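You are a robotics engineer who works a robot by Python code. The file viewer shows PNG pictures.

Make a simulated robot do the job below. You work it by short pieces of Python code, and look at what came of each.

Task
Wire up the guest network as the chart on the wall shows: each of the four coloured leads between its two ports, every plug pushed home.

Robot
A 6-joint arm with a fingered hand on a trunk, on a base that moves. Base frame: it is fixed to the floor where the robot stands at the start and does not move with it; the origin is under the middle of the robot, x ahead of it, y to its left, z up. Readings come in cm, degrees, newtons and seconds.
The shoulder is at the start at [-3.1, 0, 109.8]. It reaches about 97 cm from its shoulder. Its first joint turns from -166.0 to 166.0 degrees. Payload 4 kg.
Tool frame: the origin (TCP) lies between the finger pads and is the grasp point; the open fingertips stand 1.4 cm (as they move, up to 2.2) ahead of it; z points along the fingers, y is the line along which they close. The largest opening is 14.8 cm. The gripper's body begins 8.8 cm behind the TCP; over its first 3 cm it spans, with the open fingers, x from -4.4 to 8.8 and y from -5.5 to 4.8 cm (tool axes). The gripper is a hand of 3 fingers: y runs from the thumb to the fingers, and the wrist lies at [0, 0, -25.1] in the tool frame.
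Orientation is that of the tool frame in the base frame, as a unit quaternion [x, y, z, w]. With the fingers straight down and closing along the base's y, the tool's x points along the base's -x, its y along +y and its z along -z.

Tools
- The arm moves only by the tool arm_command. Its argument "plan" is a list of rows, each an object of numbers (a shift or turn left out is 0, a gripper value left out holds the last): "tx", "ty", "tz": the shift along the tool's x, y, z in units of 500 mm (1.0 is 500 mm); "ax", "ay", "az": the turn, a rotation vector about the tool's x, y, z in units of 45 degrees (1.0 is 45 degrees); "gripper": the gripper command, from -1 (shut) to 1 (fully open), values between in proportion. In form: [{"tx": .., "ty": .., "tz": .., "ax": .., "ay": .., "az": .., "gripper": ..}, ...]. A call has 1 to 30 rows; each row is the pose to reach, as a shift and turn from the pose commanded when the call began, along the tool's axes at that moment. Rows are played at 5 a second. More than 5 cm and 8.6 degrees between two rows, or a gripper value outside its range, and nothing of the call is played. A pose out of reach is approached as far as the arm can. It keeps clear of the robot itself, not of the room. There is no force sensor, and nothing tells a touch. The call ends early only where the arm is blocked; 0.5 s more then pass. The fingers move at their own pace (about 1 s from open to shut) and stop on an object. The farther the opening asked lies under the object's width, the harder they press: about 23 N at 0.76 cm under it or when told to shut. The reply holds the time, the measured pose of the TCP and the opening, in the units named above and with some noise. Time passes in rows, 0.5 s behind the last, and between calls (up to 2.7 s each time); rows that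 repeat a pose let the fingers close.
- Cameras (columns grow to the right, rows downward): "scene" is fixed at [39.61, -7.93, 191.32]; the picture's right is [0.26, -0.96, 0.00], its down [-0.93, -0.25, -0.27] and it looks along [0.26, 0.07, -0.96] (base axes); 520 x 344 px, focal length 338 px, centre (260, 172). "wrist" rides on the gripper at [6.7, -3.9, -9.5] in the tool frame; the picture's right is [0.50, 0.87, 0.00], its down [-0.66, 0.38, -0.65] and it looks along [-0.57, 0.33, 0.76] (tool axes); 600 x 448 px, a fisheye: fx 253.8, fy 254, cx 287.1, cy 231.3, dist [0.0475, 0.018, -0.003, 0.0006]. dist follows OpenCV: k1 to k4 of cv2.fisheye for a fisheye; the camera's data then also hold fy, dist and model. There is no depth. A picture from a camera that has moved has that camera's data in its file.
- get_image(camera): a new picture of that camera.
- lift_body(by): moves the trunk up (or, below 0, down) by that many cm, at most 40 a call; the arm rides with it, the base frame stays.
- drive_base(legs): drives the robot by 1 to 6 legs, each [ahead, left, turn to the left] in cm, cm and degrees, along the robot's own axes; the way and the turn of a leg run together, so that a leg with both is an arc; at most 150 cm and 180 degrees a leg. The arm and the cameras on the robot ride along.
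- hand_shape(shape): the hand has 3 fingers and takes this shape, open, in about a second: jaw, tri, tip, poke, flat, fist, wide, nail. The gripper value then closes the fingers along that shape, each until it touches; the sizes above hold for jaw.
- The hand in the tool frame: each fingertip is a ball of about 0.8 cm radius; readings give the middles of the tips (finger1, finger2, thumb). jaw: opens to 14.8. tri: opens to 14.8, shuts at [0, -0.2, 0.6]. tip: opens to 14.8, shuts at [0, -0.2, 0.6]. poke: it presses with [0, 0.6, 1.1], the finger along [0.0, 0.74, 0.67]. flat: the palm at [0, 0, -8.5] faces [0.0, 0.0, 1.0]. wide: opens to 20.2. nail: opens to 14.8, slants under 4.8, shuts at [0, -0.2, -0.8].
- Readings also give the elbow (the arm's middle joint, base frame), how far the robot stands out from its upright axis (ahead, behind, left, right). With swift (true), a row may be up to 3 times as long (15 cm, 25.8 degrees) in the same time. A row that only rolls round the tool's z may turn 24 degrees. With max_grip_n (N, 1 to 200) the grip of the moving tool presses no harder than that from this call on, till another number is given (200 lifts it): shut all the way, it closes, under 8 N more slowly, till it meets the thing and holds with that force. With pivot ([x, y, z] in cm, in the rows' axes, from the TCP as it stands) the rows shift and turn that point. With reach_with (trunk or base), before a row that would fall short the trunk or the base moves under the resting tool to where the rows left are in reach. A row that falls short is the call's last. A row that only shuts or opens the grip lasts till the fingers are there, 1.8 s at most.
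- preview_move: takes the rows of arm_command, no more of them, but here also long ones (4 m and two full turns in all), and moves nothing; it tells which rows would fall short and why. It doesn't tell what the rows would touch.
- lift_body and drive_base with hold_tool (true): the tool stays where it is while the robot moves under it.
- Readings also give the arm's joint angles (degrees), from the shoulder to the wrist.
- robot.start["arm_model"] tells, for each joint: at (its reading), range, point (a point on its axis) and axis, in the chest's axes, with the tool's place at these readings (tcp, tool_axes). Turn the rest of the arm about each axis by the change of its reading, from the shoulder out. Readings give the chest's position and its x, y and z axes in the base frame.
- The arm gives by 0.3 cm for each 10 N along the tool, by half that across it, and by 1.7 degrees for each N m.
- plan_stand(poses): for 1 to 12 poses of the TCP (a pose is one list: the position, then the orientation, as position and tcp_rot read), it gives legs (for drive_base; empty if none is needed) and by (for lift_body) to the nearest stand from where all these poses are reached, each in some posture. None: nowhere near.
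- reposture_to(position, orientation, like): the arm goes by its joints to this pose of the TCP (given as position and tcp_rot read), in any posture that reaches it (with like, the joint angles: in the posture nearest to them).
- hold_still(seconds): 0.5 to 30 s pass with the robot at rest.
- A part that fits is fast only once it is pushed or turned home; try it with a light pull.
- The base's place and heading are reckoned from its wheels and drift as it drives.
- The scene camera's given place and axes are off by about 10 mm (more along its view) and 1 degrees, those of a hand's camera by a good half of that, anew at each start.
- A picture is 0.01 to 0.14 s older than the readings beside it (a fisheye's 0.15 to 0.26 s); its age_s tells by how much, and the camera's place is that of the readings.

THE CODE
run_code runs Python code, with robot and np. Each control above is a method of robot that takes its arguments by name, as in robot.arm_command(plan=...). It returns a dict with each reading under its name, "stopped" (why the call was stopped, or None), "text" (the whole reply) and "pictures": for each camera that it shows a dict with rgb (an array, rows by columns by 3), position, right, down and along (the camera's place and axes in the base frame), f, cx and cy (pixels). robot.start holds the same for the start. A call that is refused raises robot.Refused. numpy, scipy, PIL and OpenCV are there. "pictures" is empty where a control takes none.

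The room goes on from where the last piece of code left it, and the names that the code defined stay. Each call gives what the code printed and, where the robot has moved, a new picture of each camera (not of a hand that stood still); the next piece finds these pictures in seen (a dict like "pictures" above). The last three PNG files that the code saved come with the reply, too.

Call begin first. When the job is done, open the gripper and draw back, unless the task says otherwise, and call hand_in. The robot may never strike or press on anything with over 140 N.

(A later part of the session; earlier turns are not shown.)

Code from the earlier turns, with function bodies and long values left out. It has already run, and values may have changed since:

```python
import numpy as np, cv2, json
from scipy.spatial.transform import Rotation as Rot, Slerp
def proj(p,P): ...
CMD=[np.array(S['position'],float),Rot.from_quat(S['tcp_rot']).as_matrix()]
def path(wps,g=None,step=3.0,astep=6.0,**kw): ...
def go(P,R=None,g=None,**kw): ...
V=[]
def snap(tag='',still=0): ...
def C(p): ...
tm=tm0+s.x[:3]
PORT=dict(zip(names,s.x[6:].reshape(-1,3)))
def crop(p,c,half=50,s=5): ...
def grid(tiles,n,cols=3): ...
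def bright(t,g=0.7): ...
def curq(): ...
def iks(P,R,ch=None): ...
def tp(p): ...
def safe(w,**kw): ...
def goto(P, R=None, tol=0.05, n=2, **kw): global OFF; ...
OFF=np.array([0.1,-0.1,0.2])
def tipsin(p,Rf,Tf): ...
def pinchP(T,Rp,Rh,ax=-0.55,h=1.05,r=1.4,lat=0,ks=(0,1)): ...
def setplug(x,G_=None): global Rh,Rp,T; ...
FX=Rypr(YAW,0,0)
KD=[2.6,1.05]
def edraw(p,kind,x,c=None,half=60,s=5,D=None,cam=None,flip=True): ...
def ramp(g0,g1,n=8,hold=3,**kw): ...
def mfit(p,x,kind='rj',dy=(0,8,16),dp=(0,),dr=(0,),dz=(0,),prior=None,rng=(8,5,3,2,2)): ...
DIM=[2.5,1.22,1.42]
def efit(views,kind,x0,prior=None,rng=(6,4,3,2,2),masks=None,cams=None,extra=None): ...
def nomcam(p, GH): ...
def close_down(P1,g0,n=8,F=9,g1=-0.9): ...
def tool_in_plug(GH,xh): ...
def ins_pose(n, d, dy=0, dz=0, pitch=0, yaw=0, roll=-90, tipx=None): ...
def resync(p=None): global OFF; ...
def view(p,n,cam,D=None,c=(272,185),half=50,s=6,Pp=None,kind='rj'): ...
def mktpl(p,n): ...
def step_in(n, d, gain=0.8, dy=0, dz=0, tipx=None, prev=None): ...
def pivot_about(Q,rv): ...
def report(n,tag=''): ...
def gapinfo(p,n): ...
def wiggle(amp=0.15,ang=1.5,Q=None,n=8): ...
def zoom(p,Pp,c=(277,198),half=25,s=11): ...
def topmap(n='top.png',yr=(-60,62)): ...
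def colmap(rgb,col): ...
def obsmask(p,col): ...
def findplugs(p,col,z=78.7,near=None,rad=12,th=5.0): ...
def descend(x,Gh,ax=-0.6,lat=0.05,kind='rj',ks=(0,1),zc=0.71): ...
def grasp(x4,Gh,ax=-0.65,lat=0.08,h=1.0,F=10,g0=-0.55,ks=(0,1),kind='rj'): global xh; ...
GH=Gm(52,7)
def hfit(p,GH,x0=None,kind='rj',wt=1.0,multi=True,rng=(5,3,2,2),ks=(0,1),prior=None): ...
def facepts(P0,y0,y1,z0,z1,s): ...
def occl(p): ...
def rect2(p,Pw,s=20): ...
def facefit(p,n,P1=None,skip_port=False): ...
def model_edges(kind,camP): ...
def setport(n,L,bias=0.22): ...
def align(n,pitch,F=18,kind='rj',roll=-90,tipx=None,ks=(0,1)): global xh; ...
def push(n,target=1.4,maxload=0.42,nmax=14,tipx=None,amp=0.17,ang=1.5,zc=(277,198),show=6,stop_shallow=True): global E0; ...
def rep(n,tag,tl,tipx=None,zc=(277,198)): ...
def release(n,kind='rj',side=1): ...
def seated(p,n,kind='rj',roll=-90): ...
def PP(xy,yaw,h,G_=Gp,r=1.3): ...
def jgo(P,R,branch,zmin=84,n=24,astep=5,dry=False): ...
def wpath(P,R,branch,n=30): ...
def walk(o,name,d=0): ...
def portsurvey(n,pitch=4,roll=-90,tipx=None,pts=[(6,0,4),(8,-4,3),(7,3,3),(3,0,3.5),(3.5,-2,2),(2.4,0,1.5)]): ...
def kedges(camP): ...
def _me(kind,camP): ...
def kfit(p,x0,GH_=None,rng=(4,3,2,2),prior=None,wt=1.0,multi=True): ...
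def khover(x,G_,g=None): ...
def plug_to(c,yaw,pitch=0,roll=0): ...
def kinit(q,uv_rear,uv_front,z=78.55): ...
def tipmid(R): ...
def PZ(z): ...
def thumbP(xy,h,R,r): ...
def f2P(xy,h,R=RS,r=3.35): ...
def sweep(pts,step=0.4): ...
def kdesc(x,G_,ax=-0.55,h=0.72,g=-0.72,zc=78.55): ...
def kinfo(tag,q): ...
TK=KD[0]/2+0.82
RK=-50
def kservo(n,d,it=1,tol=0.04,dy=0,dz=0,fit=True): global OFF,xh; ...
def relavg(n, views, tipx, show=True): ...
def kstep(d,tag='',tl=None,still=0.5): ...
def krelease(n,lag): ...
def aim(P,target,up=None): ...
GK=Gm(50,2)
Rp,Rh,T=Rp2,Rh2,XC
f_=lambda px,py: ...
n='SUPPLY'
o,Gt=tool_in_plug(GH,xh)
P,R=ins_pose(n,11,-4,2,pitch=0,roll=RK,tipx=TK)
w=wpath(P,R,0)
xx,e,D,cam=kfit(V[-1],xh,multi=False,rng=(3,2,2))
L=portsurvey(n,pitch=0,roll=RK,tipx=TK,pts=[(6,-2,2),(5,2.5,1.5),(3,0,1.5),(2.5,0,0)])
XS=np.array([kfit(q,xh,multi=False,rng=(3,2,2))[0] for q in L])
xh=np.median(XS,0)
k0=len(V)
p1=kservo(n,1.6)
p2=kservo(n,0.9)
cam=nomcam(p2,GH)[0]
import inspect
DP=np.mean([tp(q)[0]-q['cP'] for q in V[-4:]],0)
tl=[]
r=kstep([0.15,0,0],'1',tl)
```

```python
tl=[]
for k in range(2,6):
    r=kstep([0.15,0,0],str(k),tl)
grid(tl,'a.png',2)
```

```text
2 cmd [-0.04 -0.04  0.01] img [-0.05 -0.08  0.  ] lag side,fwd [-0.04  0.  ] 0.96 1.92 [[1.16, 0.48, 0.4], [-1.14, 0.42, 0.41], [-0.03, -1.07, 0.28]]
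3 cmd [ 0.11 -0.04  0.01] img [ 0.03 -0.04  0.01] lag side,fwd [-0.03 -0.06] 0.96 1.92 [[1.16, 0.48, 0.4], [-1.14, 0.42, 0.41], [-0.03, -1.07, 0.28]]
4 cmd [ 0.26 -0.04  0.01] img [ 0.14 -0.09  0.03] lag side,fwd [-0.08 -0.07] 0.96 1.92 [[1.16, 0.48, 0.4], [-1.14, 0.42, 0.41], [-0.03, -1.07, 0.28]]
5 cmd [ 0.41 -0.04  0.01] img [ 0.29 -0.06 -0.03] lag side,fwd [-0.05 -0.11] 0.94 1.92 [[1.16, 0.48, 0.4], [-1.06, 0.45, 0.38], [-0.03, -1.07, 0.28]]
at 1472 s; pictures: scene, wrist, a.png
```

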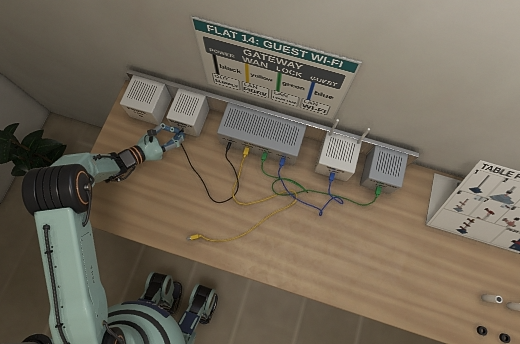

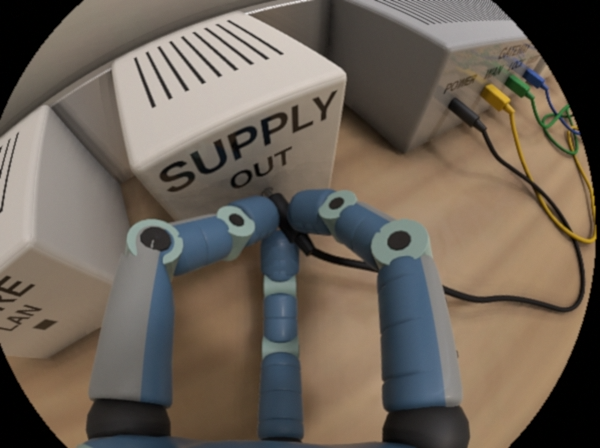

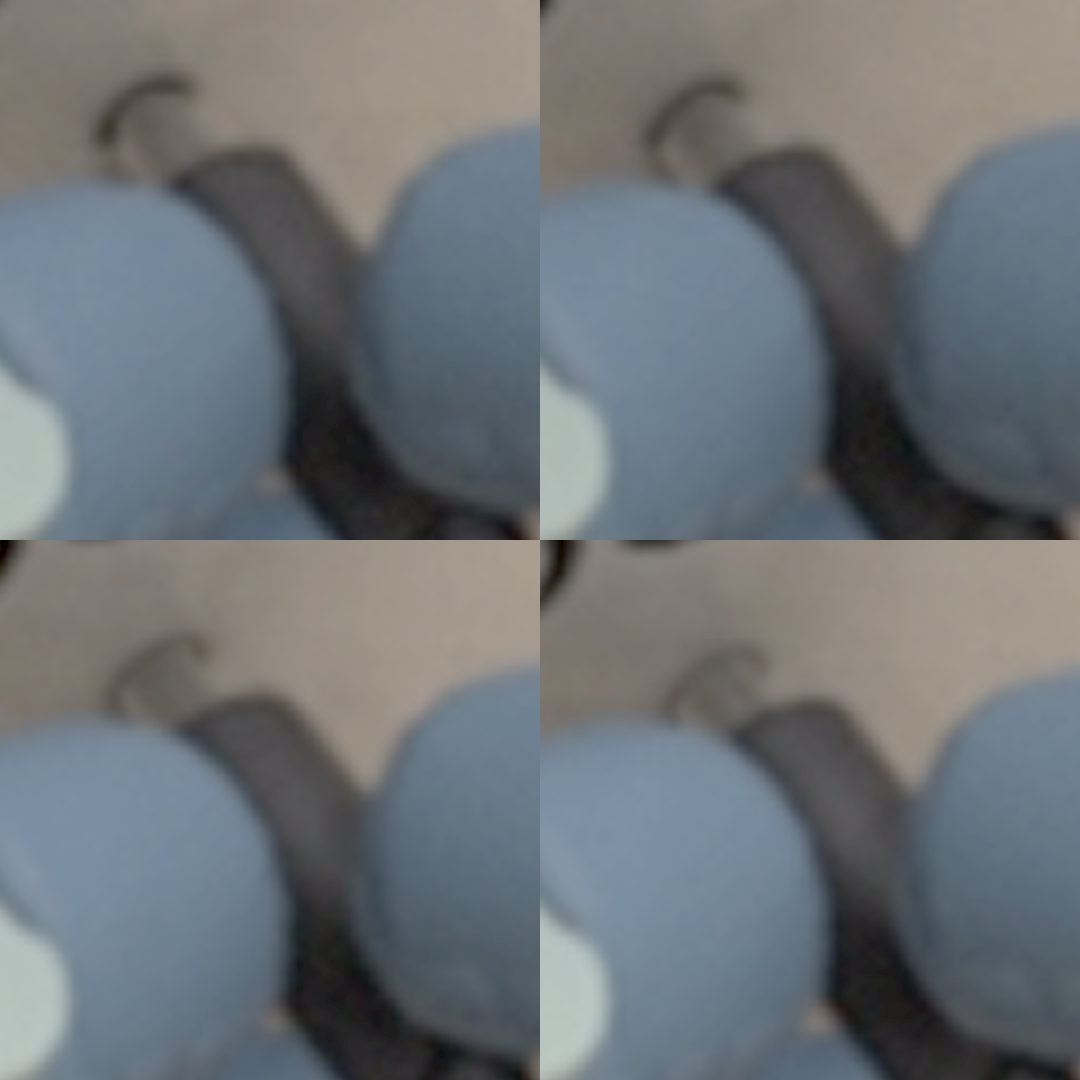

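```python
tl=[]
r=kstep([0.12,0.0,0],'6',tl)
wiggle(0.1,1.0,PORT[n]+FX@np.array([0.3,0,0]))
r=kstep([0.1,0.0,0],'7',tl)
grid(tl,'a.png',2)
```

```text
6 cmd [ 0.53 -0.04  0.01] img [ 0.3  -0.06 -0.04] lag side,fwd [-0.09 -0.2 ] 0.95 1.92 [[1.16, 0.48, 0.4], [-1.06, 0.45, 0.38], [-0.03, -1.07, 0.28]]
7 cmd [ 0.63 -0.04  0.01] img [ 0.65 -0.05 -0.17] lag side,fwd [-0.   -0.08] 0.95 0.0 [[0.59, 0.36, 0.61], [-0.53, 0.26, 0.6], [-0.01, -0.7, 0.65]]
at 1481 s; pictures: scene, wrist, a.png
```

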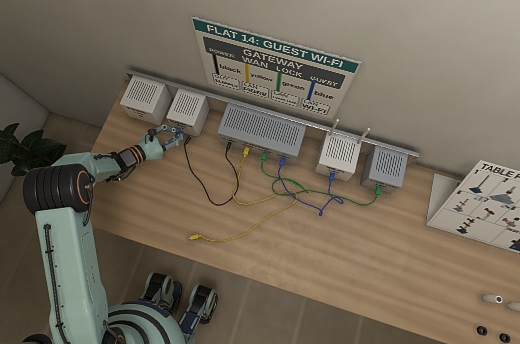

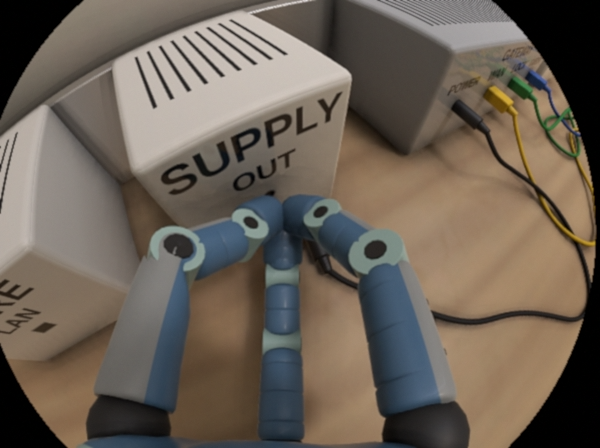

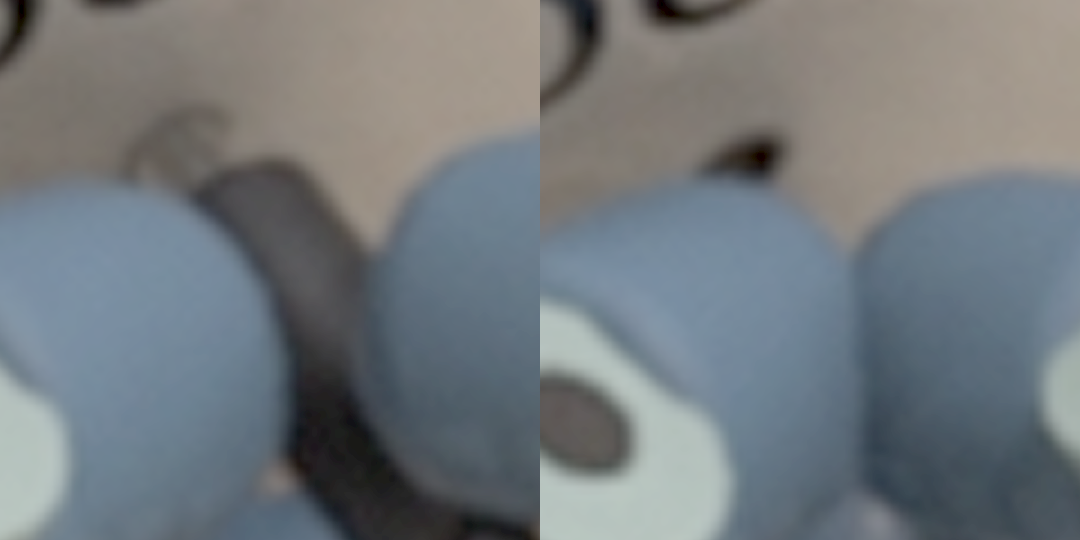

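```python
go(CMD[0]+[-4,0,3])
p=snap('',0.7)
```

```text
at 1483 s; pictures: scene, wrist
```

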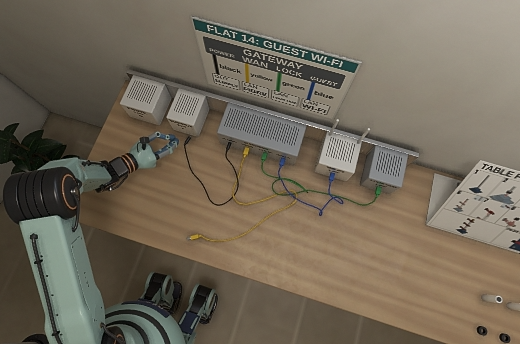

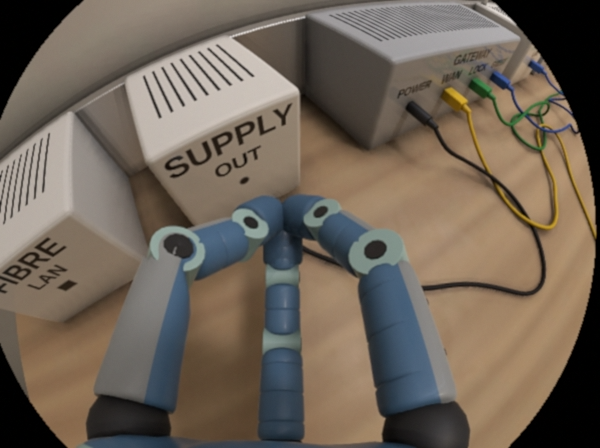

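```python
go(CMD[0]+[-2,3,0],g=-0.5)
p=snap('',0.7)
```

```text
at 1484 s; pictures: scene, wrist
```

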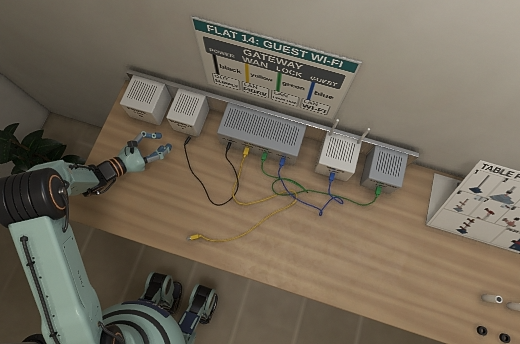

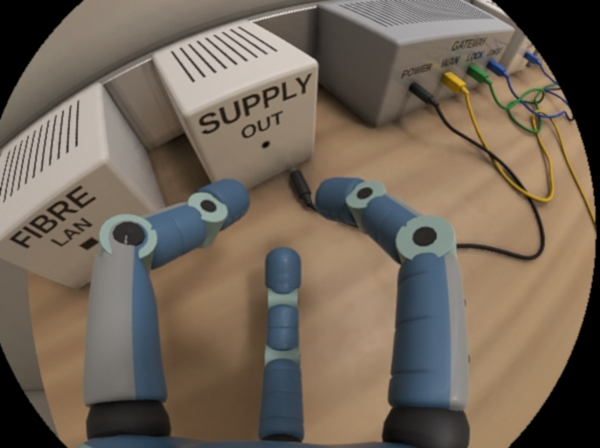

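```python
print('KD',KD,'DIM',DIM)
x=kinit(p,(303,193),(295,172)); print(x)
x,e,D=mfit(p,x,'k',dy=(0,-6,6),prior=[0,0,50,0.01,2,1],rng=(8,5,3,2)); print(x,e)
grid([edraw(p,'k',x,None,40,8,D[0],flip=False),np.ascontiguousarray(bright(crop(p,proj(C(p),x[:3]),40,8))[::-1,::-1])],'a.png',2)
```

```text
KD [2.5, 1.13] DIM [2.5, 1.22, 1.42]
[ 77.5   26.53  78.55 -18.48   0.     0.  ]
[ 77.3   26.58  78.55 -15.18  -0.01   0.  ] {'med': 0.14, 'n': 50, 'N': 52, 'sd': array([0.03, 0.01, 0.01, 0.57, 0.25, 0.5 ])}
at 1484 s; pictures: a.png
```

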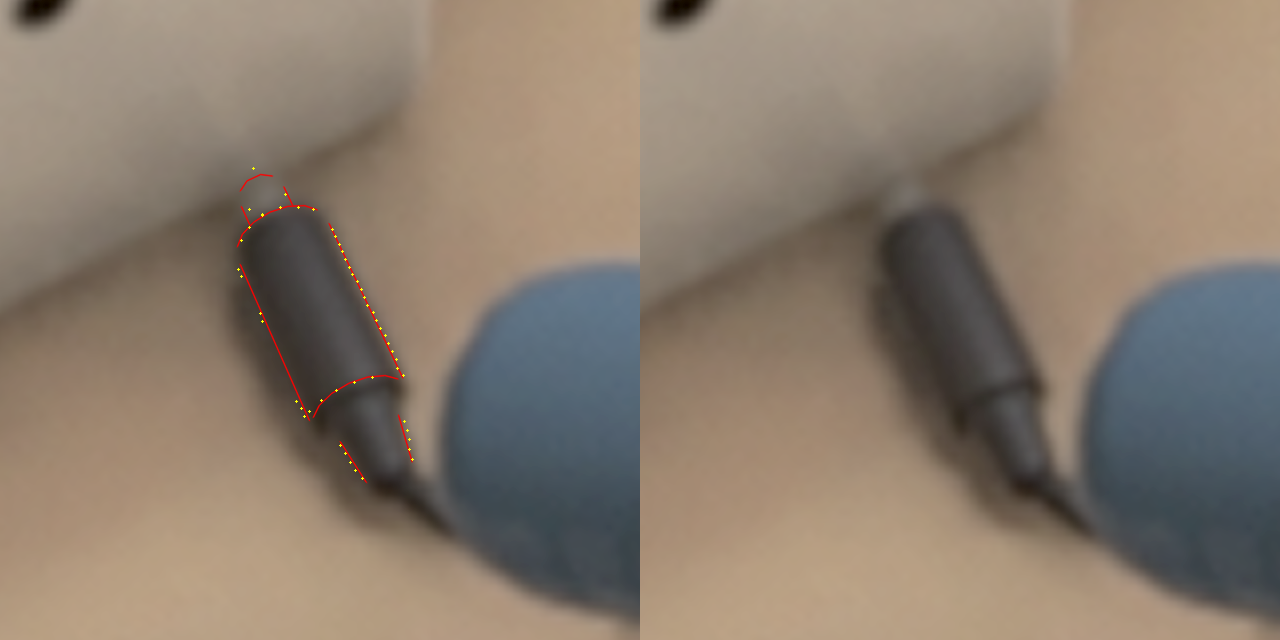

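```python
print(GH.round(2)); print(GK.round(2)); print(xh)
xk0=x.copy()
held=[q for q in V[-14:] if abs(q['tips'][0,0]-1.16)<0.1]
tl=[]
for q in held[-7:]:
    x2,e,D,cam=kfit(q,xh,multi=True); print(x2.round(2),e)
    tl.append(edraw(q,'k',x2,(285,220),45,6,D[0],cam,flip=False))
grid(tl[-6:],'a.png',3)
```

```text
[[ 0.12 -0.61  0.78]
 [-0.99 -0.08  0.1 ]
 [-0.   -0.79 -0.62]]
[[ 0.03 -0.64  0.77]
 [-1.   -0.02  0.03]
 [-0.   -0.77 -0.64]]
[ 0.5   0.09  0.43  5.45 -0.25 -0.  ]
[ 0.45  0.04  0.5   2.99 -3.74 -0.  ] {'med': 0.12, 'n': 20, 'N': 20, 'tips': [[-0.89, -1.15, 0.22], [-1.0, 1.15, 0.27], [-0.03, 0.1, 1.46]], 'psi,rho,t': [4.0, 0.3, 48.3]}
[ 0.5   0.09  0.44  5.59 -0.37 -0.  ] {'med': 0.14, 'n': 21, 'N': 21, 'tips': [[-1.01, -1.15, 0.24], [-1.02, 1.15, 0.28], [-0.17, 0.06, 1.53]], 'psi,rho,t': [1.4, 0.0, 51.6]}
[ 0.39  0.01  0.59  1.14 -9.09 -0.  ] {'med': 0.12, 'n': 22, 'N': 22, 'tips': [[-0.78, -1.14, 0.2], [-0.97, 1.15, 0.27], [0.14, 0.13, 1.37]], 'psi,rho,t': [5.8, 0.9, 43.0]}
[ 0.4   0.03  0.55  2.11 -6.74 -0.  ] {'med': 0.04, 'n': 21, 'N': 21, 'tips': [[-0.82, -1.15, 0.21], [-0.96, 1.15, 0.27], [0.09, 0.11, 1.41]], 'psi,rho,t': [4.9, 0.6, 45.3]}
[ 0.37  0.06  0.5   4.4  -5.34 -0.  ] {'med': 0.03, 'n': 20, 'N': 20, 'tips': [[-0.84, -1.15, 0.25], [-0.89, 1.15, 0.29], [0.09, 0.08, 1.46]], 'psi,rho,t': [2.6, 0.2, 46.7]}
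[ 0.35  0.06  0.46  6.78 -1.37 -0.  ] {'med': 0.13, 'n': 21, 'N': 21, 'tips': [[-0.87, -1.11, 0.23], [-0.88, 1.11, 0.27], [0.01, 0.08, 1.51]], 'psi,rho,t': [0.2, 0.0, 50.6]}
[ 0.34  0.05  0.45  6.69 -1.5  -0.  ] {'med': 0.05, 'n': 21, 'N': 21, 'tips': [[-0.86, -1.11, 0.24], [-0.87, 1.11, 0.27], [0.02, 0.09, 1.51]], 'psi,rho,t': [0.3, 0.0, 50.5]}
at 1484 s; pictures: a.png
```

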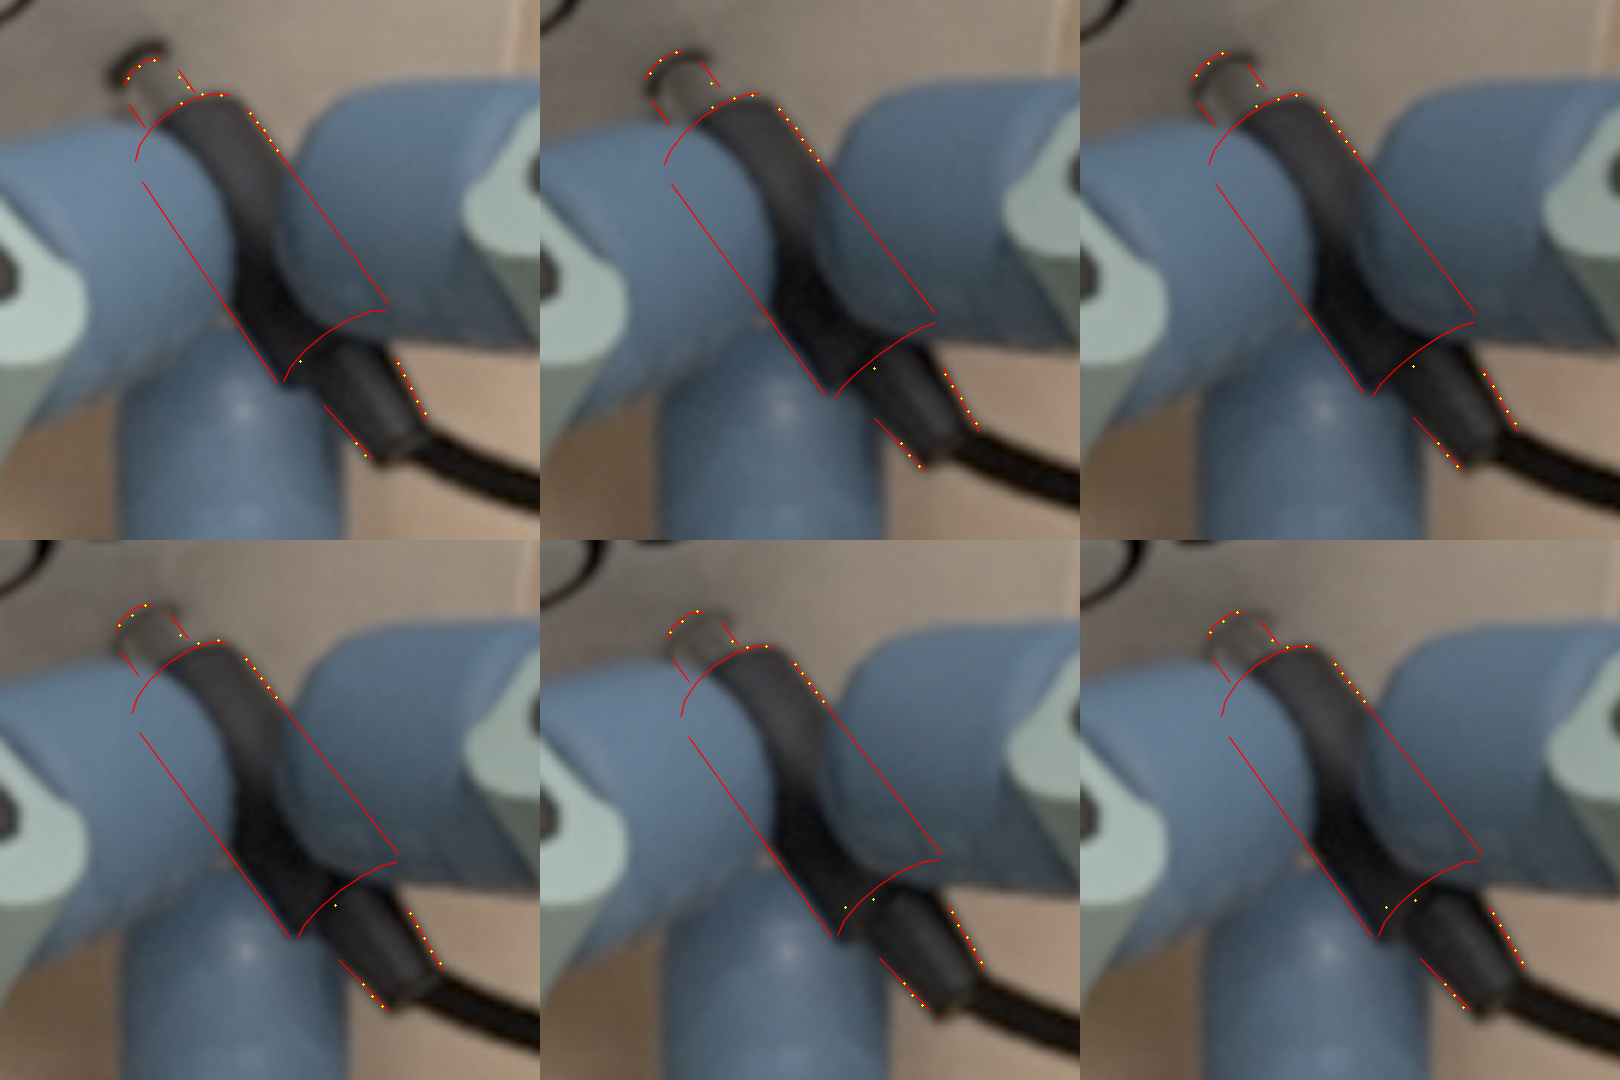

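```python
print(len(V))
rows=[]
for i in range(len(V)-190,len(V)):
    q=V[i]; t=q['tips']
    if 0.85<t[0,0]<1.35:
        rows.append(i)
prev=None
for i in rows:
    q=V[i]; t=q['tips'].round(2).tolist()
    if t!=prev:
        try:
            x2,e,D,cam=kfit(q,[0.4,0.05,0.4,4,0,0],multi=True)
            print(i,q['cP'].round(1),t,'|',x2[:5].round(2),e['n'],e['tips'],e['psi,rho,t'])
        except Exception as ex: print(i,ex)
    prev=t
```

```text
4  0.02  3.67 -3.92] 28 [[-0.75, -1.11, 0.5], [-0.92, 1.1, 0.48], [0.28, -0.05, 1.78]] [3.3, 0.2, 48.1]
421 [66.  -2.3 80.3] [[1.04, 0.57, 0.61], [-1.05, 0.63, 0.61], [0.04, -1.11, 0.57]] | [ 0.36  0.08  0.09  3.79 -3.5 ] 23 [[-0.7, -1.05, 0.42], [-0.86, 1.04, 0.38], [0.32, 0.01, 1.71]] [3.2, 0.2, 48.5]
422 [66.  -2.3 81.5] [[1.04, 0.57, 0.61], [-1.13, 0.61, 0.57], [0.04, -1.11, 0.57]] | [ 0.4   0.12  0.02  4.08 -4.67] 21 [[-0.73, -1.09, 0.51], [-0.9, 1.08, 0.52], [0.32, -0.04, 1.78]] [2.9, 0.2, 47.3]
423 [60.3 -3.7 82.2] [[1.04, 0.57, 0.61], [-1.06, 0.53, 0.58], [0.04, -1.11, 0.57]] | [ 0.34  0.08  0.11  4.36 -5.9 ] 23 [[-0.68, -1.05, 0.43], [-0.77, 1.05, 0.49], [0.41, -0.0, 1.67]] [2.6, 0.3, 46.1]
425 [62.9 -0.4 81.5] [[0.89, 0.48, 0.59], [-0.93, 0.67, 0.64], [0.04, -1.11, 0.57]] | [ 0.21  0.08  0.18  4.06 -9.03] 13 [[-0.49, -0.9, 0.45], [-0.69, 0.91, 0.3], [0.62, -0.01, 1.56]] [2.9, 0.5, 43.0]
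427 [63.2 -0.4 80.7] [[0.96, 0.53, 0.6], [-0.91, 0.59, 0.48], [0.04, -1.11, 0.57]] | [-2.18  0.2   0.01 -6.94 -9.63] 17 [[2.07, -0.89, 0.15], [1.5, 0.89, 0.27], [3.01, 0.24, 1.32]] [13.8, 2.3, 42.6]
428 [63.  -0.4 80.3] [[0.96, 0.53, 0.6], [-0.93, 0.36, 0.61], [0.04, -1.11, 0.57]] | [ 0.39 -0.02  0.33 -2.12 -6.38] 12 [[-0.63, -0.94, 0.25], [-0.8, 0.95, 0.4], [0.34, 0.13, 1.46]] [9.1, 1.0, 45.7]
429 [62.9 -0.5 80. ] [[0.96, 0.53, 0.6], [-0.96, 0.32, 0.49], [0.04, -1.11, 0.57]] | [  0.33  -0.09   0.43  -8.55 -11.97] 12 [[-0.46, -0.93, 0.18], [-0.88, 0.93, 0.5], [0.5, 0.22, 1.31]] [15.2, 3.2, 40.5]
441 [68.4 12.2 88.5] [[0.94, 0.59, 0.57], [-1.03, 0.66, 0.61], [0.01, -1.14, 0.65]] | [  0.6    0.07   0.16   0.83 -11.27] 7 [[-0.88, -0.98, 0.5], [-1.12, 0.98, 0.47], [0.38, 0.07, 1.59]] [6.0, 1.2, 40.8]
454 [64.3  0.1 79.7] [[0.96, 0.18, 0.31], [-0.84, 0.12, 0.2], [-0.06, -0.51, -0.01]] | [ -0.01   0.02   0.53   9.09 -10.25] 17 [[-0.35, -0.9, 0.5], [-0.32, 0.9, 0.61], [-0.01, 0.11, 1.19]] [-2.1, -0.4, 41.8]
456 [64.3  0.1 79.2] [[0.97, 0.01, 0.21], [-0.95, 0.01, 0.22], [0.04, -0.54, -0.09]] | [0.06 0.03 0.5  2.55 1.56] 13 [[-0.4, -0.96, 0.64], [-0.54, 0.96, 0.63], [-0.38, -0.02, 1.26]] [4.4, -0.1, 53.6]
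457 [64.3  0.1 79. ] [[1.04, -0.1, 0.16], [-0.95, 0.01, 0.22], [0.04, -0.54, -0.09]] | [ 0.15  0.03  0.39  5.17 -2.1 ] 16 [[-0.45, -1.0, 0.9], [-0.54, 0.99, 0.78], [-0.39, 0.01, 1.39]] [1.8, 0.1, 49.9]
463 [64.3  0.2 79.7] [[1.07, 0.39, 0.32], [-1.13, 0.5, 0.31], [-0.03, -1.02, 0.33]] | [ 0.03  0.07  0.37  4.08 -4.2 ] 20 [[-0.48, -1.09, 0.45], [-0.68, 1.1, 0.39], [0.41, 0.05, 1.49]] [2.9, 0.2, 47.8]
464 [60.9  3.9 80. ] [[1.22, 0.41, 0.39], [-1.09, 0.45, 0.43], [-0.03, -1.02, 0.33]] | [-0.02 -0.02  0.44  5.33 -3.32] 19 [[-0.42, -1.15, 0.31], [-0.49, 1.16, 0.26], [0.44, 0.12, 1.43]] [1.7, 0.1, 48.7]
466 [60.9  4.  79.6] [[1.03, 0.51, 0.47], [-1.22, 0.5, 0.51], [0.04, -0.99, 0.49]] | [ 0.48  0.11 -0.06  0.13 -3.3 ] 18 [[-0.81, -1.12, 0.71], [-1.04, 1.12, 0.71], [0.07, -0.02, 1.83]] [6.9, 0.4, 48.7]
470 [67.8 11.8 87.5] [[1.03, 0.51, 0.47], [-1.22, 0.5, 0.51], [0.01, -0.74, 0.4]] | [  0.36  -0.04   0.32  -9.5  -12.91] 15 [[-0.49, -1.08, 0.4], [-1.08, 1.08, 0.52], [0.13, 0.1, 1.31]] [16.1, 3.6, 39.6]
472 [74.1 11.6 83.5] [[1.03, 0.51, 0.47], [-1.19, 0.48, 0.61], [0.06, -0.91, 0.37]] | [  0.13  -0.61   0.26 -50.79 -26.44] 15 [[0.15, -0.65, 0.31], [-1.5, 0.65, 1.06], [0.32, 0.54, 1.54]] [54.9, 22.1, 37.2]
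478 [75.3 11.6 83.5] [[1.03, 0.51, 0.47], [-1.27, 0.49, 0.51], [0.06, -0.91, 0.37]] | [ 0.52 -0.01  0.3  -7.5  -7.48] 15 [[-0.71, -1.12, 0.4], [-1.24, 1.12, 0.46], [-0.03, 0.02, 1.5]] [14.4, 1.9, 44.8]
479 [75.4 11.6 83.5] [[1.03, 0.51, 0.47], [-1.14, 0.48, 0.58], [0.06, -0.91, 0.37]] | [0.61 0.1  0.11 1.6  6.88] 16 [[-1.06, -1.09, 0.36], [-1.16, 1.08, 0.3], [-0.51, -0.05, 1.62]] [5.4, -0.6, 58.9]
481 [75.7 11.6 83.5] [[1.03, 0.45, 0.49], [-1.26, 0.48, 0.43], [0.06, -0.91, 0.37]] | [  0.33  -0.06   0.51 -12.76 -14.38] 18 [[-0.38, -1.07, 0.23], [-1.19, 1.07, 0.45], [0.26, 0.1, 1.25]] [19.2, 4.8, 38.4]
482 [75.9 11.6 83.5] [[1.03, 0.45, 0.49], [-1.26, 0.48, 0.43], [0.04, -0.89, 0.5]] | [  0.29   0.01   0.46  -8.03 -10.82] 14 [[-0.41, -1.1, 0.26], [-1.06, 1.1, 0.4], [0.32, 0.07, 1.19]] [14.8, 2.8, 41.5]
483 [76.  11.6 83.5] [[1.03, 0.45, 0.49], [-1.26, 0.48, 0.43], [-0.06, -0.93, 0.39]] | [  0.41   0.1    0.67  -1.27 -13.35] 17 [[-0.69, -1.13, 0.13], [-1.07, 1.13, 0.23], [0.16, 0.06, 1.1]] [8.0, 1.9, 38.8]
484 [76.2 11.6 83.5] [[1.03, 0.45, 0.49], [-1.26, 0.48, 0.43], [-0.01, -0.8, 0.42]] | [  0.37   0.11   0.63  -0.85 -12.57] 19 [[-0.66, -1.13, 0.15], [-1.02, 1.13, 0.25], [0.12, -0.0, 1.03]] [7.7, 1.7, 39.5]
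486 [76.4 11.5 83.5] [[1.03, 0.45, 0.49], [-1.05, 0.58, 0.5], [-0.01, -0.8, 0.42]] | [0.66 0.14 0.1  5.78 7.21] 19 [[-1.14, -1.04, 0.39], [-1.25, 1.04, 0.27], [-0.59, 0.01, 1.5]] [1.2, -0.2, 59.2]
487 [76.6 11.5 83.5] [[0.98, 0.61, 0.43], [-1.11, 0.56, 0.59], [-0.01, -0.8, 0.42]] | [ 0.76  0.26 -0.04  8.74  8.56] 19 [[-1.47, -1.04, 0.37], [-1.24, 1.04, 0.35], [-0.76, -0.08, 1.61]] [-1.7, 0.3, 60.6]
488 [76.7 11.5 83.5] [[1.15, 0.49, 0.54], [-1.11, 0.56, 0.59], [-0.01, -0.8, 0.42]] | [0.7  0.14 0.23 7.34 3.58] 19 [[-1.16, -1.13, 0.27], [-1.15, 1.13, 0.18], [-0.53, 0.03, 1.4]] [-0.3, 0.0, 55.6]
489 [76.7 11.5 83.5] [[0.95, 0.53, 0.49], [-1.1, 0.52, 0.44], [-0.05, -0.7, 0.27]] | [ 0.58  0.09  0.28  0.67 -2.86] 18 [[-0.95, -1.02, 0.34], [-1.21, 1.02, 0.39], [-0.43, 0.04, 1.42]] [6.3, 0.3, 49.2]
491 [76.8 11.5 83.5] [[1.01, 0.51, 0.41], [-1.1, 0.52, 0.44], [-0.05, -0.7, 0.27]] | [ 0.61  0.02  0.42 -1.4  -8.16] 16 [[-0.96, -1.04, 0.35], [-1.25, 1.05, 0.37], [-0.35, 0.1, 1.31]] [8.3, 1.2, 43.9]
493 [76.9 11.4 83.5] [[1.01, 0.51, 0.41], [-1.1, 0.52, 0.44], [-0.01, -0.72, 0.27]] | [ 0.41 -0.08  0.39 -7.3  -7.88] 18 [[-0.67, -1.02, 0.34], [-1.17, 1.03, 0.39], [-0.15, 0.13, 1.34]] [14.2, 1.9, 44.4]
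494 [77.  11.4 83.5] [[1.01, 0.51, 0.41], [-1.1, 0.52, 0.44], [-0.06, -0.64, 0.35]] | [ 0.45 -0.05  0.34 -5.69 -6.1 ] 17 [[-0.73, -1.03, 0.38], [-1.18, 1.03, 0.4], [-0.23, 0.16, 1.27]] [12.6, 1.3, 46.0]
495 [77.1 11.4 83.5] [[1.01, 0.51, 0.41], [-1.23, 0.48, 0.51], [0.05, -0.69, 0.32]] | [ 0.46  0.13  0.31  0.88 -5.11] 15 [[-0.86, -1.12, 0.41], [-1.01, 1.12, 0.38], [-0.22, -0.09, 1.35]] [6.1, 0.5, 46.9]
505 [67.5 29.4 88.5] [[1.11, 0.56, 0.61], [-1.08, 0.59, 0.63], [0.04, -1.21, 0.59]] | [ 1.    0.36  0.38 14.37 15.7 ] 6 [[-1.57, -1.09, -0.35], [-1.29, 1.09, -0.31], [-0.79, -0.16, 1.33]] [-7.1, 2.0, 67.6]
519 [48.5  9.7 79.9] [[0.97, 0.3, 0.41], [-1.07, 0.27, 0.39], [-0.05, -0.69, 0.23]] | [ 0.18  0.14  0.17  7.25 -1.91] 18 [[-0.59, -1.02, 0.65], [-0.58, 1.02, 0.68], [-0.09, -0.0, 1.52]] [-0.2, -0.0, 50.1]
525 [48.5  9.7 79.7] [[1.02, 0.3, 0.43], [-1.09, 0.19, 0.46], [-0.08, -0.7, 0.31]] | [0.37 0.16 0.44 7.75 0.25] 20 [[-0.79, -1.06, 0.35], [-0.67, 1.05, 0.42], [-0.26, 0.04, 1.21]] [-0.8, 0.0, 52.3]
528 [48.7 10.2 79.7] [[1.02, 0.58, 0.5], [-1.1, 0.39, 0.43], [0.01, -0.93, 0.39]] | [ 0.33  0.08  0.32  2.38 -4.63] 21 [[-0.75, -1.06, 0.27], [-0.84, 1.06, 0.47], [0.11, 0.02, 1.46]] [4.6, 0.4, 47.4]
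529 [48.7 10.2 80.5] [[1.05, 0.39, 0.57], [-1.1, 0.39, 0.43], [-0.05, -0.83, 0.32]] | [ 0.41  0.14  0.22  6.63 -1.02] 22 [[-0.75, -1.08, 0.42], [-0.87, 1.07, 0.51], [-0.18, 0.03, 1.53]] [0.4, 0.0, 51.0]
531 [63.3  5.2 80.2] [[1.07, 0.34, 0.48], [-1.1, 0.39, 0.43], [-0.05, -0.83, 0.32]] | [0.37 0.09 0.27 4.32 0.76] 20 [[-0.71, -1.08, 0.44], [-0.88, 1.08, 0.43], [-0.19, 0.06, 1.47]] [2.7, -0.0, 52.8]
536 [64.3  5.7 79.8] [[1.16, 0.48, 0.4], [-1.12, 0.41, 0.44], [-0.03, -1.07, 0.28]] | [0.59 0.15 0.31 8.64 3.91] 27 [[-1.19, -1.14, 0.28], [-1.05, 1.14, 0.32], [-0.39, 0.03, 1.63]] [-1.6, 0.1, 55.9]
544 [74.8 29.2 83.5] [[1.16, 0.48, 0.4], [-1.14, 0.42, 0.41], [-0.03, -1.07, 0.28]] | [ 0.49  0.09  0.44  5.53 -0.73] 21 [[-0.99, -1.15, 0.24], [-1.01, 1.15, 0.28], [-0.15, 0.06, 1.53]] [1.5, 0.0, 51.3]
553 [76.8 28.9 83.7] [[1.16, 0.48, 0.4], [-1.06, 0.45, 0.38], [-0.03, -1.07, 0.28]] | [ 0.35  0.05  0.45  6.71 -1.4 ] 21 [[-0.87, -1.11, 0.23], [-0.88, 1.11, 0.27], [0.01, 0.09, 1.51]] [0.3, 0.0, 50.6]
at 1484 s; pictures: none, as the robot has not moved
```

```python
x=xk0.copy(); setplug(x,GK)
P1=pinchP(T,Rp,Rh,h=6,lat=-1.5,ax=-4.5); P2=pinchP(T,Rp,Rh,h=3.4,lat=-1.5,ax=-3.5)
print(CMD[0],P1,P2,OFF,curq())
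print([np.round(a[0]) for a in iks(P2,Rh)])
safe([(P1-OFF,Rh),(P2-OFF,Rh)],step=1.5,g=-0.7)
p=goto(P2,Rh,n=0); p=snap('',0.6)
x,e,D=mfit(p,np.r_[x[:2],78.55,x[3],0,0],'k',dy=(0,-6,6),prior=[0,0,50,0.01,2,1],rng=(8,5,3,2)); print('hover',x,e,curq())
grid([edraw(p,'k',x,None,50,7,D[0],flip=False)],'a.png',1)
# finger spacing in the RJ holds, for the effective tip radius
print([ (i,V[i]['tips'][:2,0].round(2).tolist()) for i in range(330,420,6)])
```

```text
[71.   31.9  86.66] [72.55 26.31 85.  ] [73.52 26.05 82.4 ] [-0.1   0.24 -0.21] [-30.7  46.6 109.8  70.4 -63.5 104.2]
[array([-13.,  41., 116.,  34., -39., 168.]), array([ -13.,   41.,  116., -146.,   39.,  -12.])]
hover [ 77.38  26.54  78.55 -16.14  -0.01  -0.  ] {'med': 0.16, 'n': 59, 'N': 61, 'sd': array([0.02, 0.01, 0.01, 0.53, 0.25, 0.5 ])} [-12.9  41.6 115.7  34.5 -38.9 167.2]
[(330, [1.13, -1.22]), (336, [1.09, -1.16]), (342, [1.67, -1.57]), (348, [1.83, -1.87]), (354, [1.18, -1.11]), (360, [1.18, -1.11]), (366, [1.1, -1.1]), (372, [1.09, -1.1]), (378, [1.19, -1.13]), (384, [1.21, -1.12]), (390, [0.45, -0.5]), (396, [1.96, -1.88]), (402, [1.57, -1.61]), (408, [1.26, -1.04]), (414, [1.34, -1.36])]
at 1488 s; pictures: scene, wrist, a.png
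```

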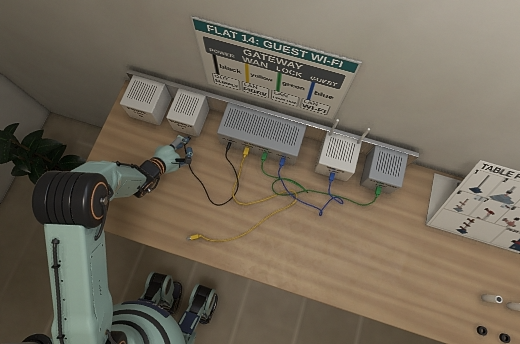

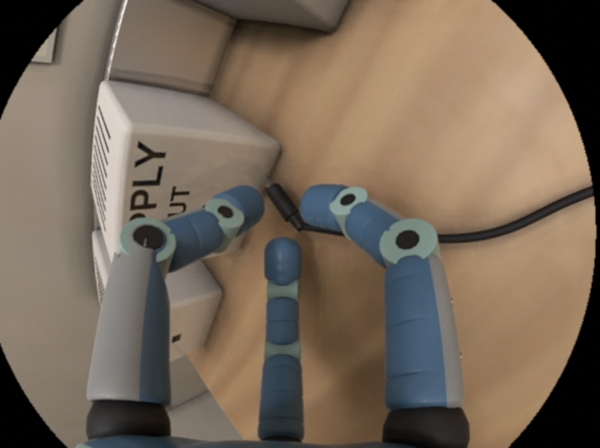

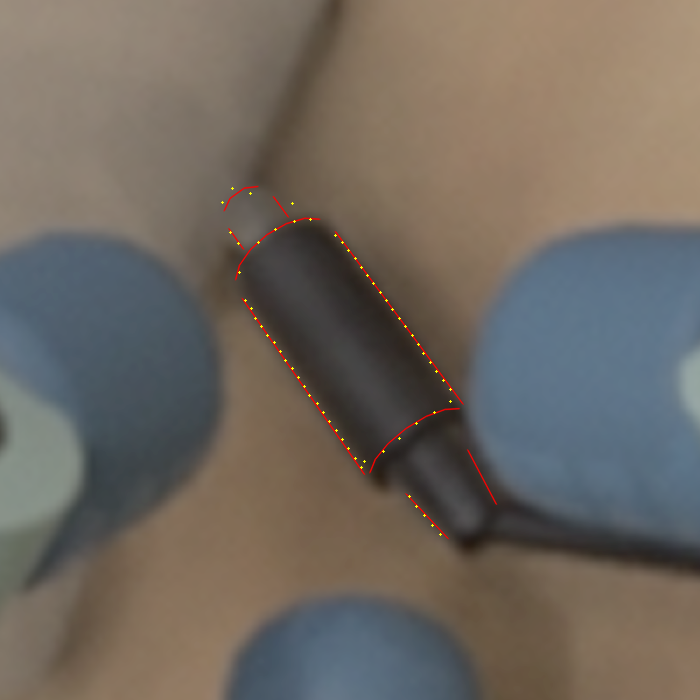

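```python
setplug(x,GK); ax=-1.1
ramp(-0.7,-0.745,2,hold=1,max_grip_n=200)
safe([(pinchP(T,Rp,Rh,h=2.6,ax=ax-1.0,r=1.75)-OFF,Rh)],step=1)
a=goto(pinchP(T,Rp,Rh,h=1.7,ax=ax-0.4,r=1.75),Rh,n=1,step=0.4); a=snap('',0.5)
x4,e,D=efit([a],'k',np.r_[x[:2],78.55,x[3],0,0],prior=[0,0,30,2,2,1],rng=(4,3,2)); print('down',x4,e['n'],e['N'],e['med']); setplug(x4,GK)
kinfo('a',a); print(tipsin(a,Rp,T).round(2))
grid([edraw(a,'k',x4,None,50,7,D[0],flip=False)],'a.png',1)
```

```text
down [ 77.32  26.66  78.55 -16.12   0.03  -0.01] 39 47 0.33
a 1.9 [[1.45, 0.9, 0.57], [-1.64, 0.86, 0.59], [-0.06, -1.8, 0.59]] perr [-0.01 -0.01  0.01] tipz [1.73 1.73 3.78]
[[-1.42 -1.58  1.73]
 [-1.47  1.51  1.73]
 [ 0.28 -0.01  3.78]]
at 1491 s; pictures: scene, wrist, a.png
```

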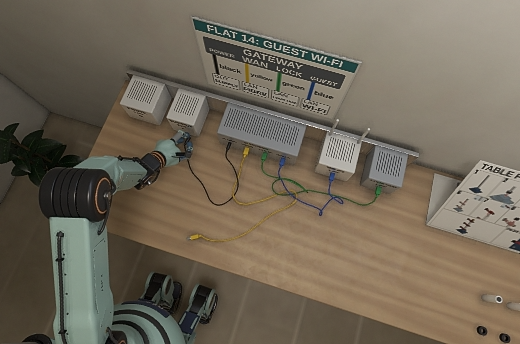

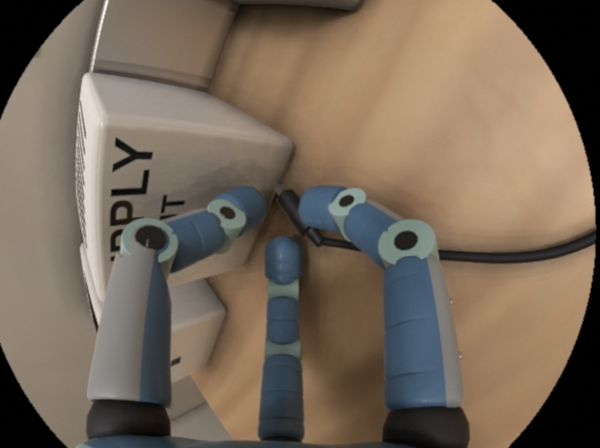

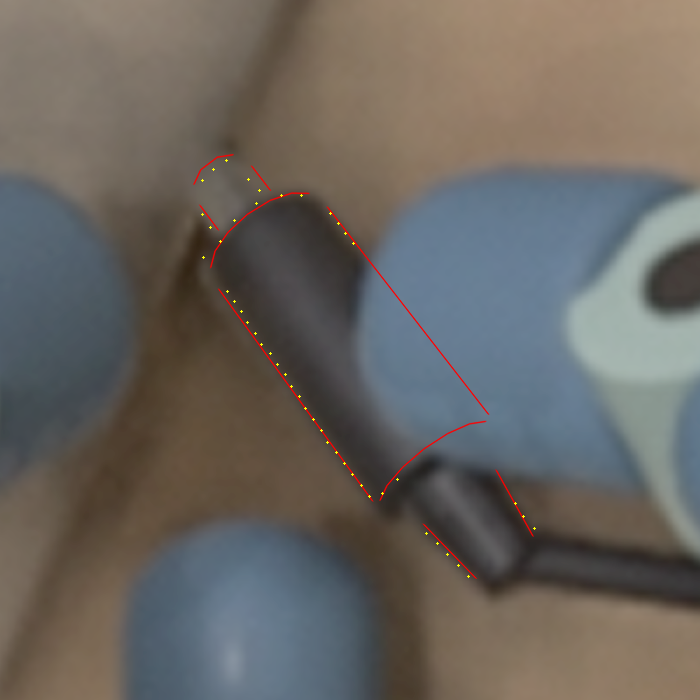

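```python
go(pinchP(T,Rp,Rh,h=0.78,ax=-1.1,r=1.75)-OFF,Rh,step=0.2); q=snap('',0.5); kinfo('low',q)
tl=[np.ascontiguousarray(bright(crop(q,(285,220),50,6))[::-1,::-1])]
close_down(pinchP(T,Rp,Rh,h=0.68,ax=-0.95,r=1.35)-OFF,-0.745,n=6,F=4,g1=-0.9); q=snap('',0.8); kinfo('closed',q)
x2,e,D,cam=kfit(q,[0.4,0.05,0.2,4,0,0]); print(x2.round(2),e); tl.append(edraw(q,'k',x2,(285,220),50,6,D[0],cam,flip=False))
go(CMD[0]+Rp@[-1.5,0,0.25],step=0.25); q=snap('',0.5); kinfo('drag',q)
x2,e,D,cam=kfit(q,x2); print(x2.round(2),e); tl.append(edraw(q,'k',x2,(285,220),50,6,D[0],cam,flip=False))
grid(tl,'a.png',3)
```

```text
low 1.89 [[1.45, 0.9, 0.57], [-1.4, 0.92, 0.58], [-0.06, -1.8, 0.59]] perr [-0.02 -0.09  0.05] tipz [0.83 0.8  2.89]
closed 1.42 [[1.23, 0.56, 0.54], [-1.21, 0.52, 0.52], [0.07, -1.09, 0.38]] perr [0.05 0.11 0.01] tipz [0.83 0.86 2.19]
[ 0.63  0.14  0.12  7.57 -5.43  0.  ] {'med': 0.21, 'n': 22, 'N': 23, 'tips': [[-1.08, -1.22, 0.5], [-1.04, 1.22, 0.54], [-0.05, -0.07, 1.81]], 'psi,rho,t': [-0.6, -0.1, 46.6]}
drag 1.42 [[1.21, 0.49, 0.54], [-1.21, 0.52, 0.52], [0.07, -1.09, 0.38]] perr [ 0.06 -0.06  0.07] tipz [1.18 1.16 2.49]
[ 0.65  0.15  0.13  6.97 -5.11  0.  ] {'med': 0.3, 'n': 19, 'N': 19, 'tips': [[-1.04, -1.21, 0.54], [-1.08, 1.21, 0.53], [-0.08, -0.07, 1.8]], 'psi,rho,t': [0.0, 0.0, 46.9]}
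at 1513 s; pictures: scene, wrist, a.png
```

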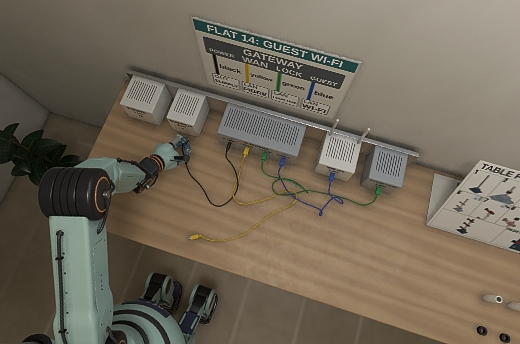

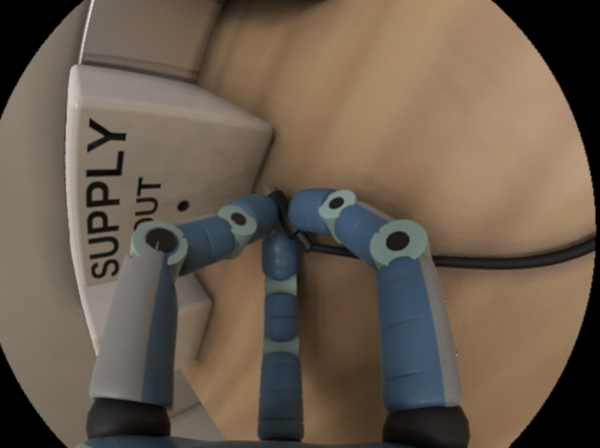

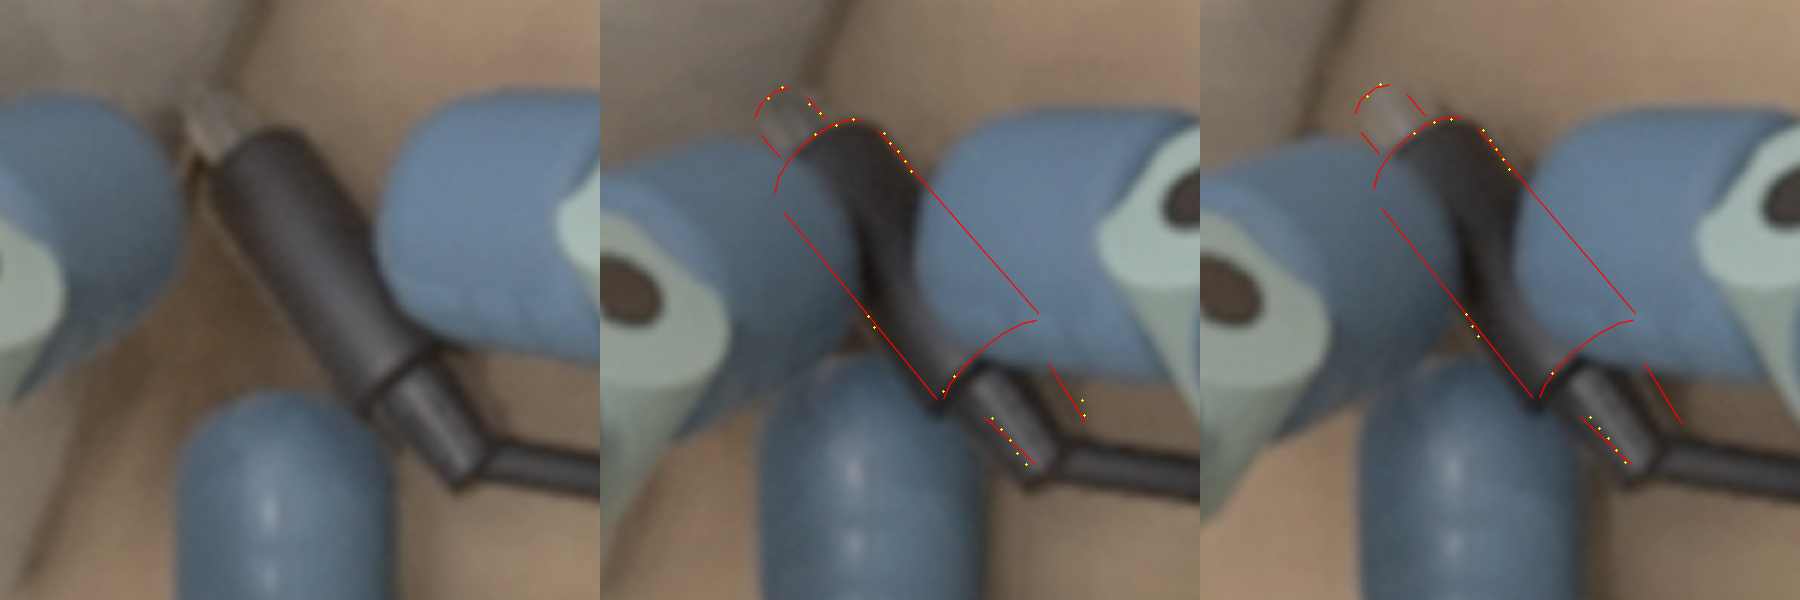

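```python
xh=x2.copy()
go(CMD[0]+Rp@[-4.5,0,0.0],step=0.5); q=snap('',0.5); kinfo('drag',q)
x2,e,D,cam=kfit(q,x2); print(x2.round(2),e)
def boxdraw(q,n,w=(5,-5),top=5,dep=10,s=2):
    im=cv2.resize(bright(q['rgb']),None,fx=s,fy=s,interpolation=cv2.INTER_CUBIC); im=np.ascontiguousarray(im)
    c={(i,j,k):PORT[n]+FX@np.array([i*dep,w[j],[-4.95,top][k]]) for i in(0,1) for j in(0,1) for k in(0,1)}
    for a in c:
        for ax_ in range(3):
            if a[ax_]==0:
                b=list(a); b[ax_]=1; pts=c[a]+np.linspace(0,1,12)[:,None]*(c[tuple(b)]-c[a])
                uv=(proj(C(q),pts)+0.5)*s-0.5; cv2.polylines(im,[(uv*16).astype(np.int32)],False,(255,0,0),1,cv2.LINE_AA,4)
    return im
ids=[i for i in range(535,len(V))]
print([(i,V[i]['cP'].round(0).tolist()) for i in ids])
grid([boxdraw(V[i],n,s=1.6) for i in (540,557,558,len(V)-1)],'a.png',2)
```

```text
drag 1.42 [[1.21, 0.49, 0.54], [-1.21, 0.52, 0.52], [0.07, -1.09, 0.38]] perr [ 0.03 -0.02 -0.07] tipz [1.05 1.03 2.36]
[ 0.62  0.13  0.2   6.06 -1.51 -0.  ] {'med': 0.22, 'n': 21, 'N': 22, 'tips': [[-1.03, -1.21, 0.4], [-1.1, 1.2, 0.39], [-0.17, -0.06, 1.72]], 'psi,rho,t': [0.9, 0.0, 50.5]}
[(535, [64.0, 6.0, 80.0]), (536, [64.0, 6.0, 80.0]), (537, [64.0, 6.0, 81.0]), (538, [61.0, 12.0, 82.0]), (539, [65.0, 26.0, 85.0]), (540, [70.0, 27.0, 85.0]), (541, [71.0, 32.0, 85.0]), (542, [73.0, 29.0, 85.0]), (543, [74.0, 29.0, 83.0]), (544, [75.0, 29.0, 84.0]), (545, [75.0, 29.0, 84.0]), (546, [76.0, 29.0, 84.0]), (547, [76.0, 29.0, 84.0]), (548, [76.0, 29.0, 84.0]), (549, [76.0, 29.0, 84.0]), (550, [76.0, 29.0, 84.0]), (551, [76.0, 29.0, 84.0]), (552, [77.0, 29.0, 84.0]), (553, [77.0, 29.0, 84.0]), (554, [77.0, 29.0, 84.0]), (555, [77.0, 29.0, 84.0]), (556, [73.0, 29.0, 87.0]), (557, [71.0, 32.0, 87.0]), (558, [74.0, 26.0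, 83.0]), (559, [74.0, 26.0, 83.0]), (560, [76.0, 27.0, 81.0]), (561, [76.0, 27.0, 81.0]), (562, [76.0, 27.0, 81.0]), (563, [76.0, 27.0, 80.0]), (564, [76.0, 27.0, 80.0]), (565, [75.0, 27.0, 80.0]), (566, [71.0, 28.0, 80.0])]
at 1518 s; pictures: scene, wrist, a.png
```

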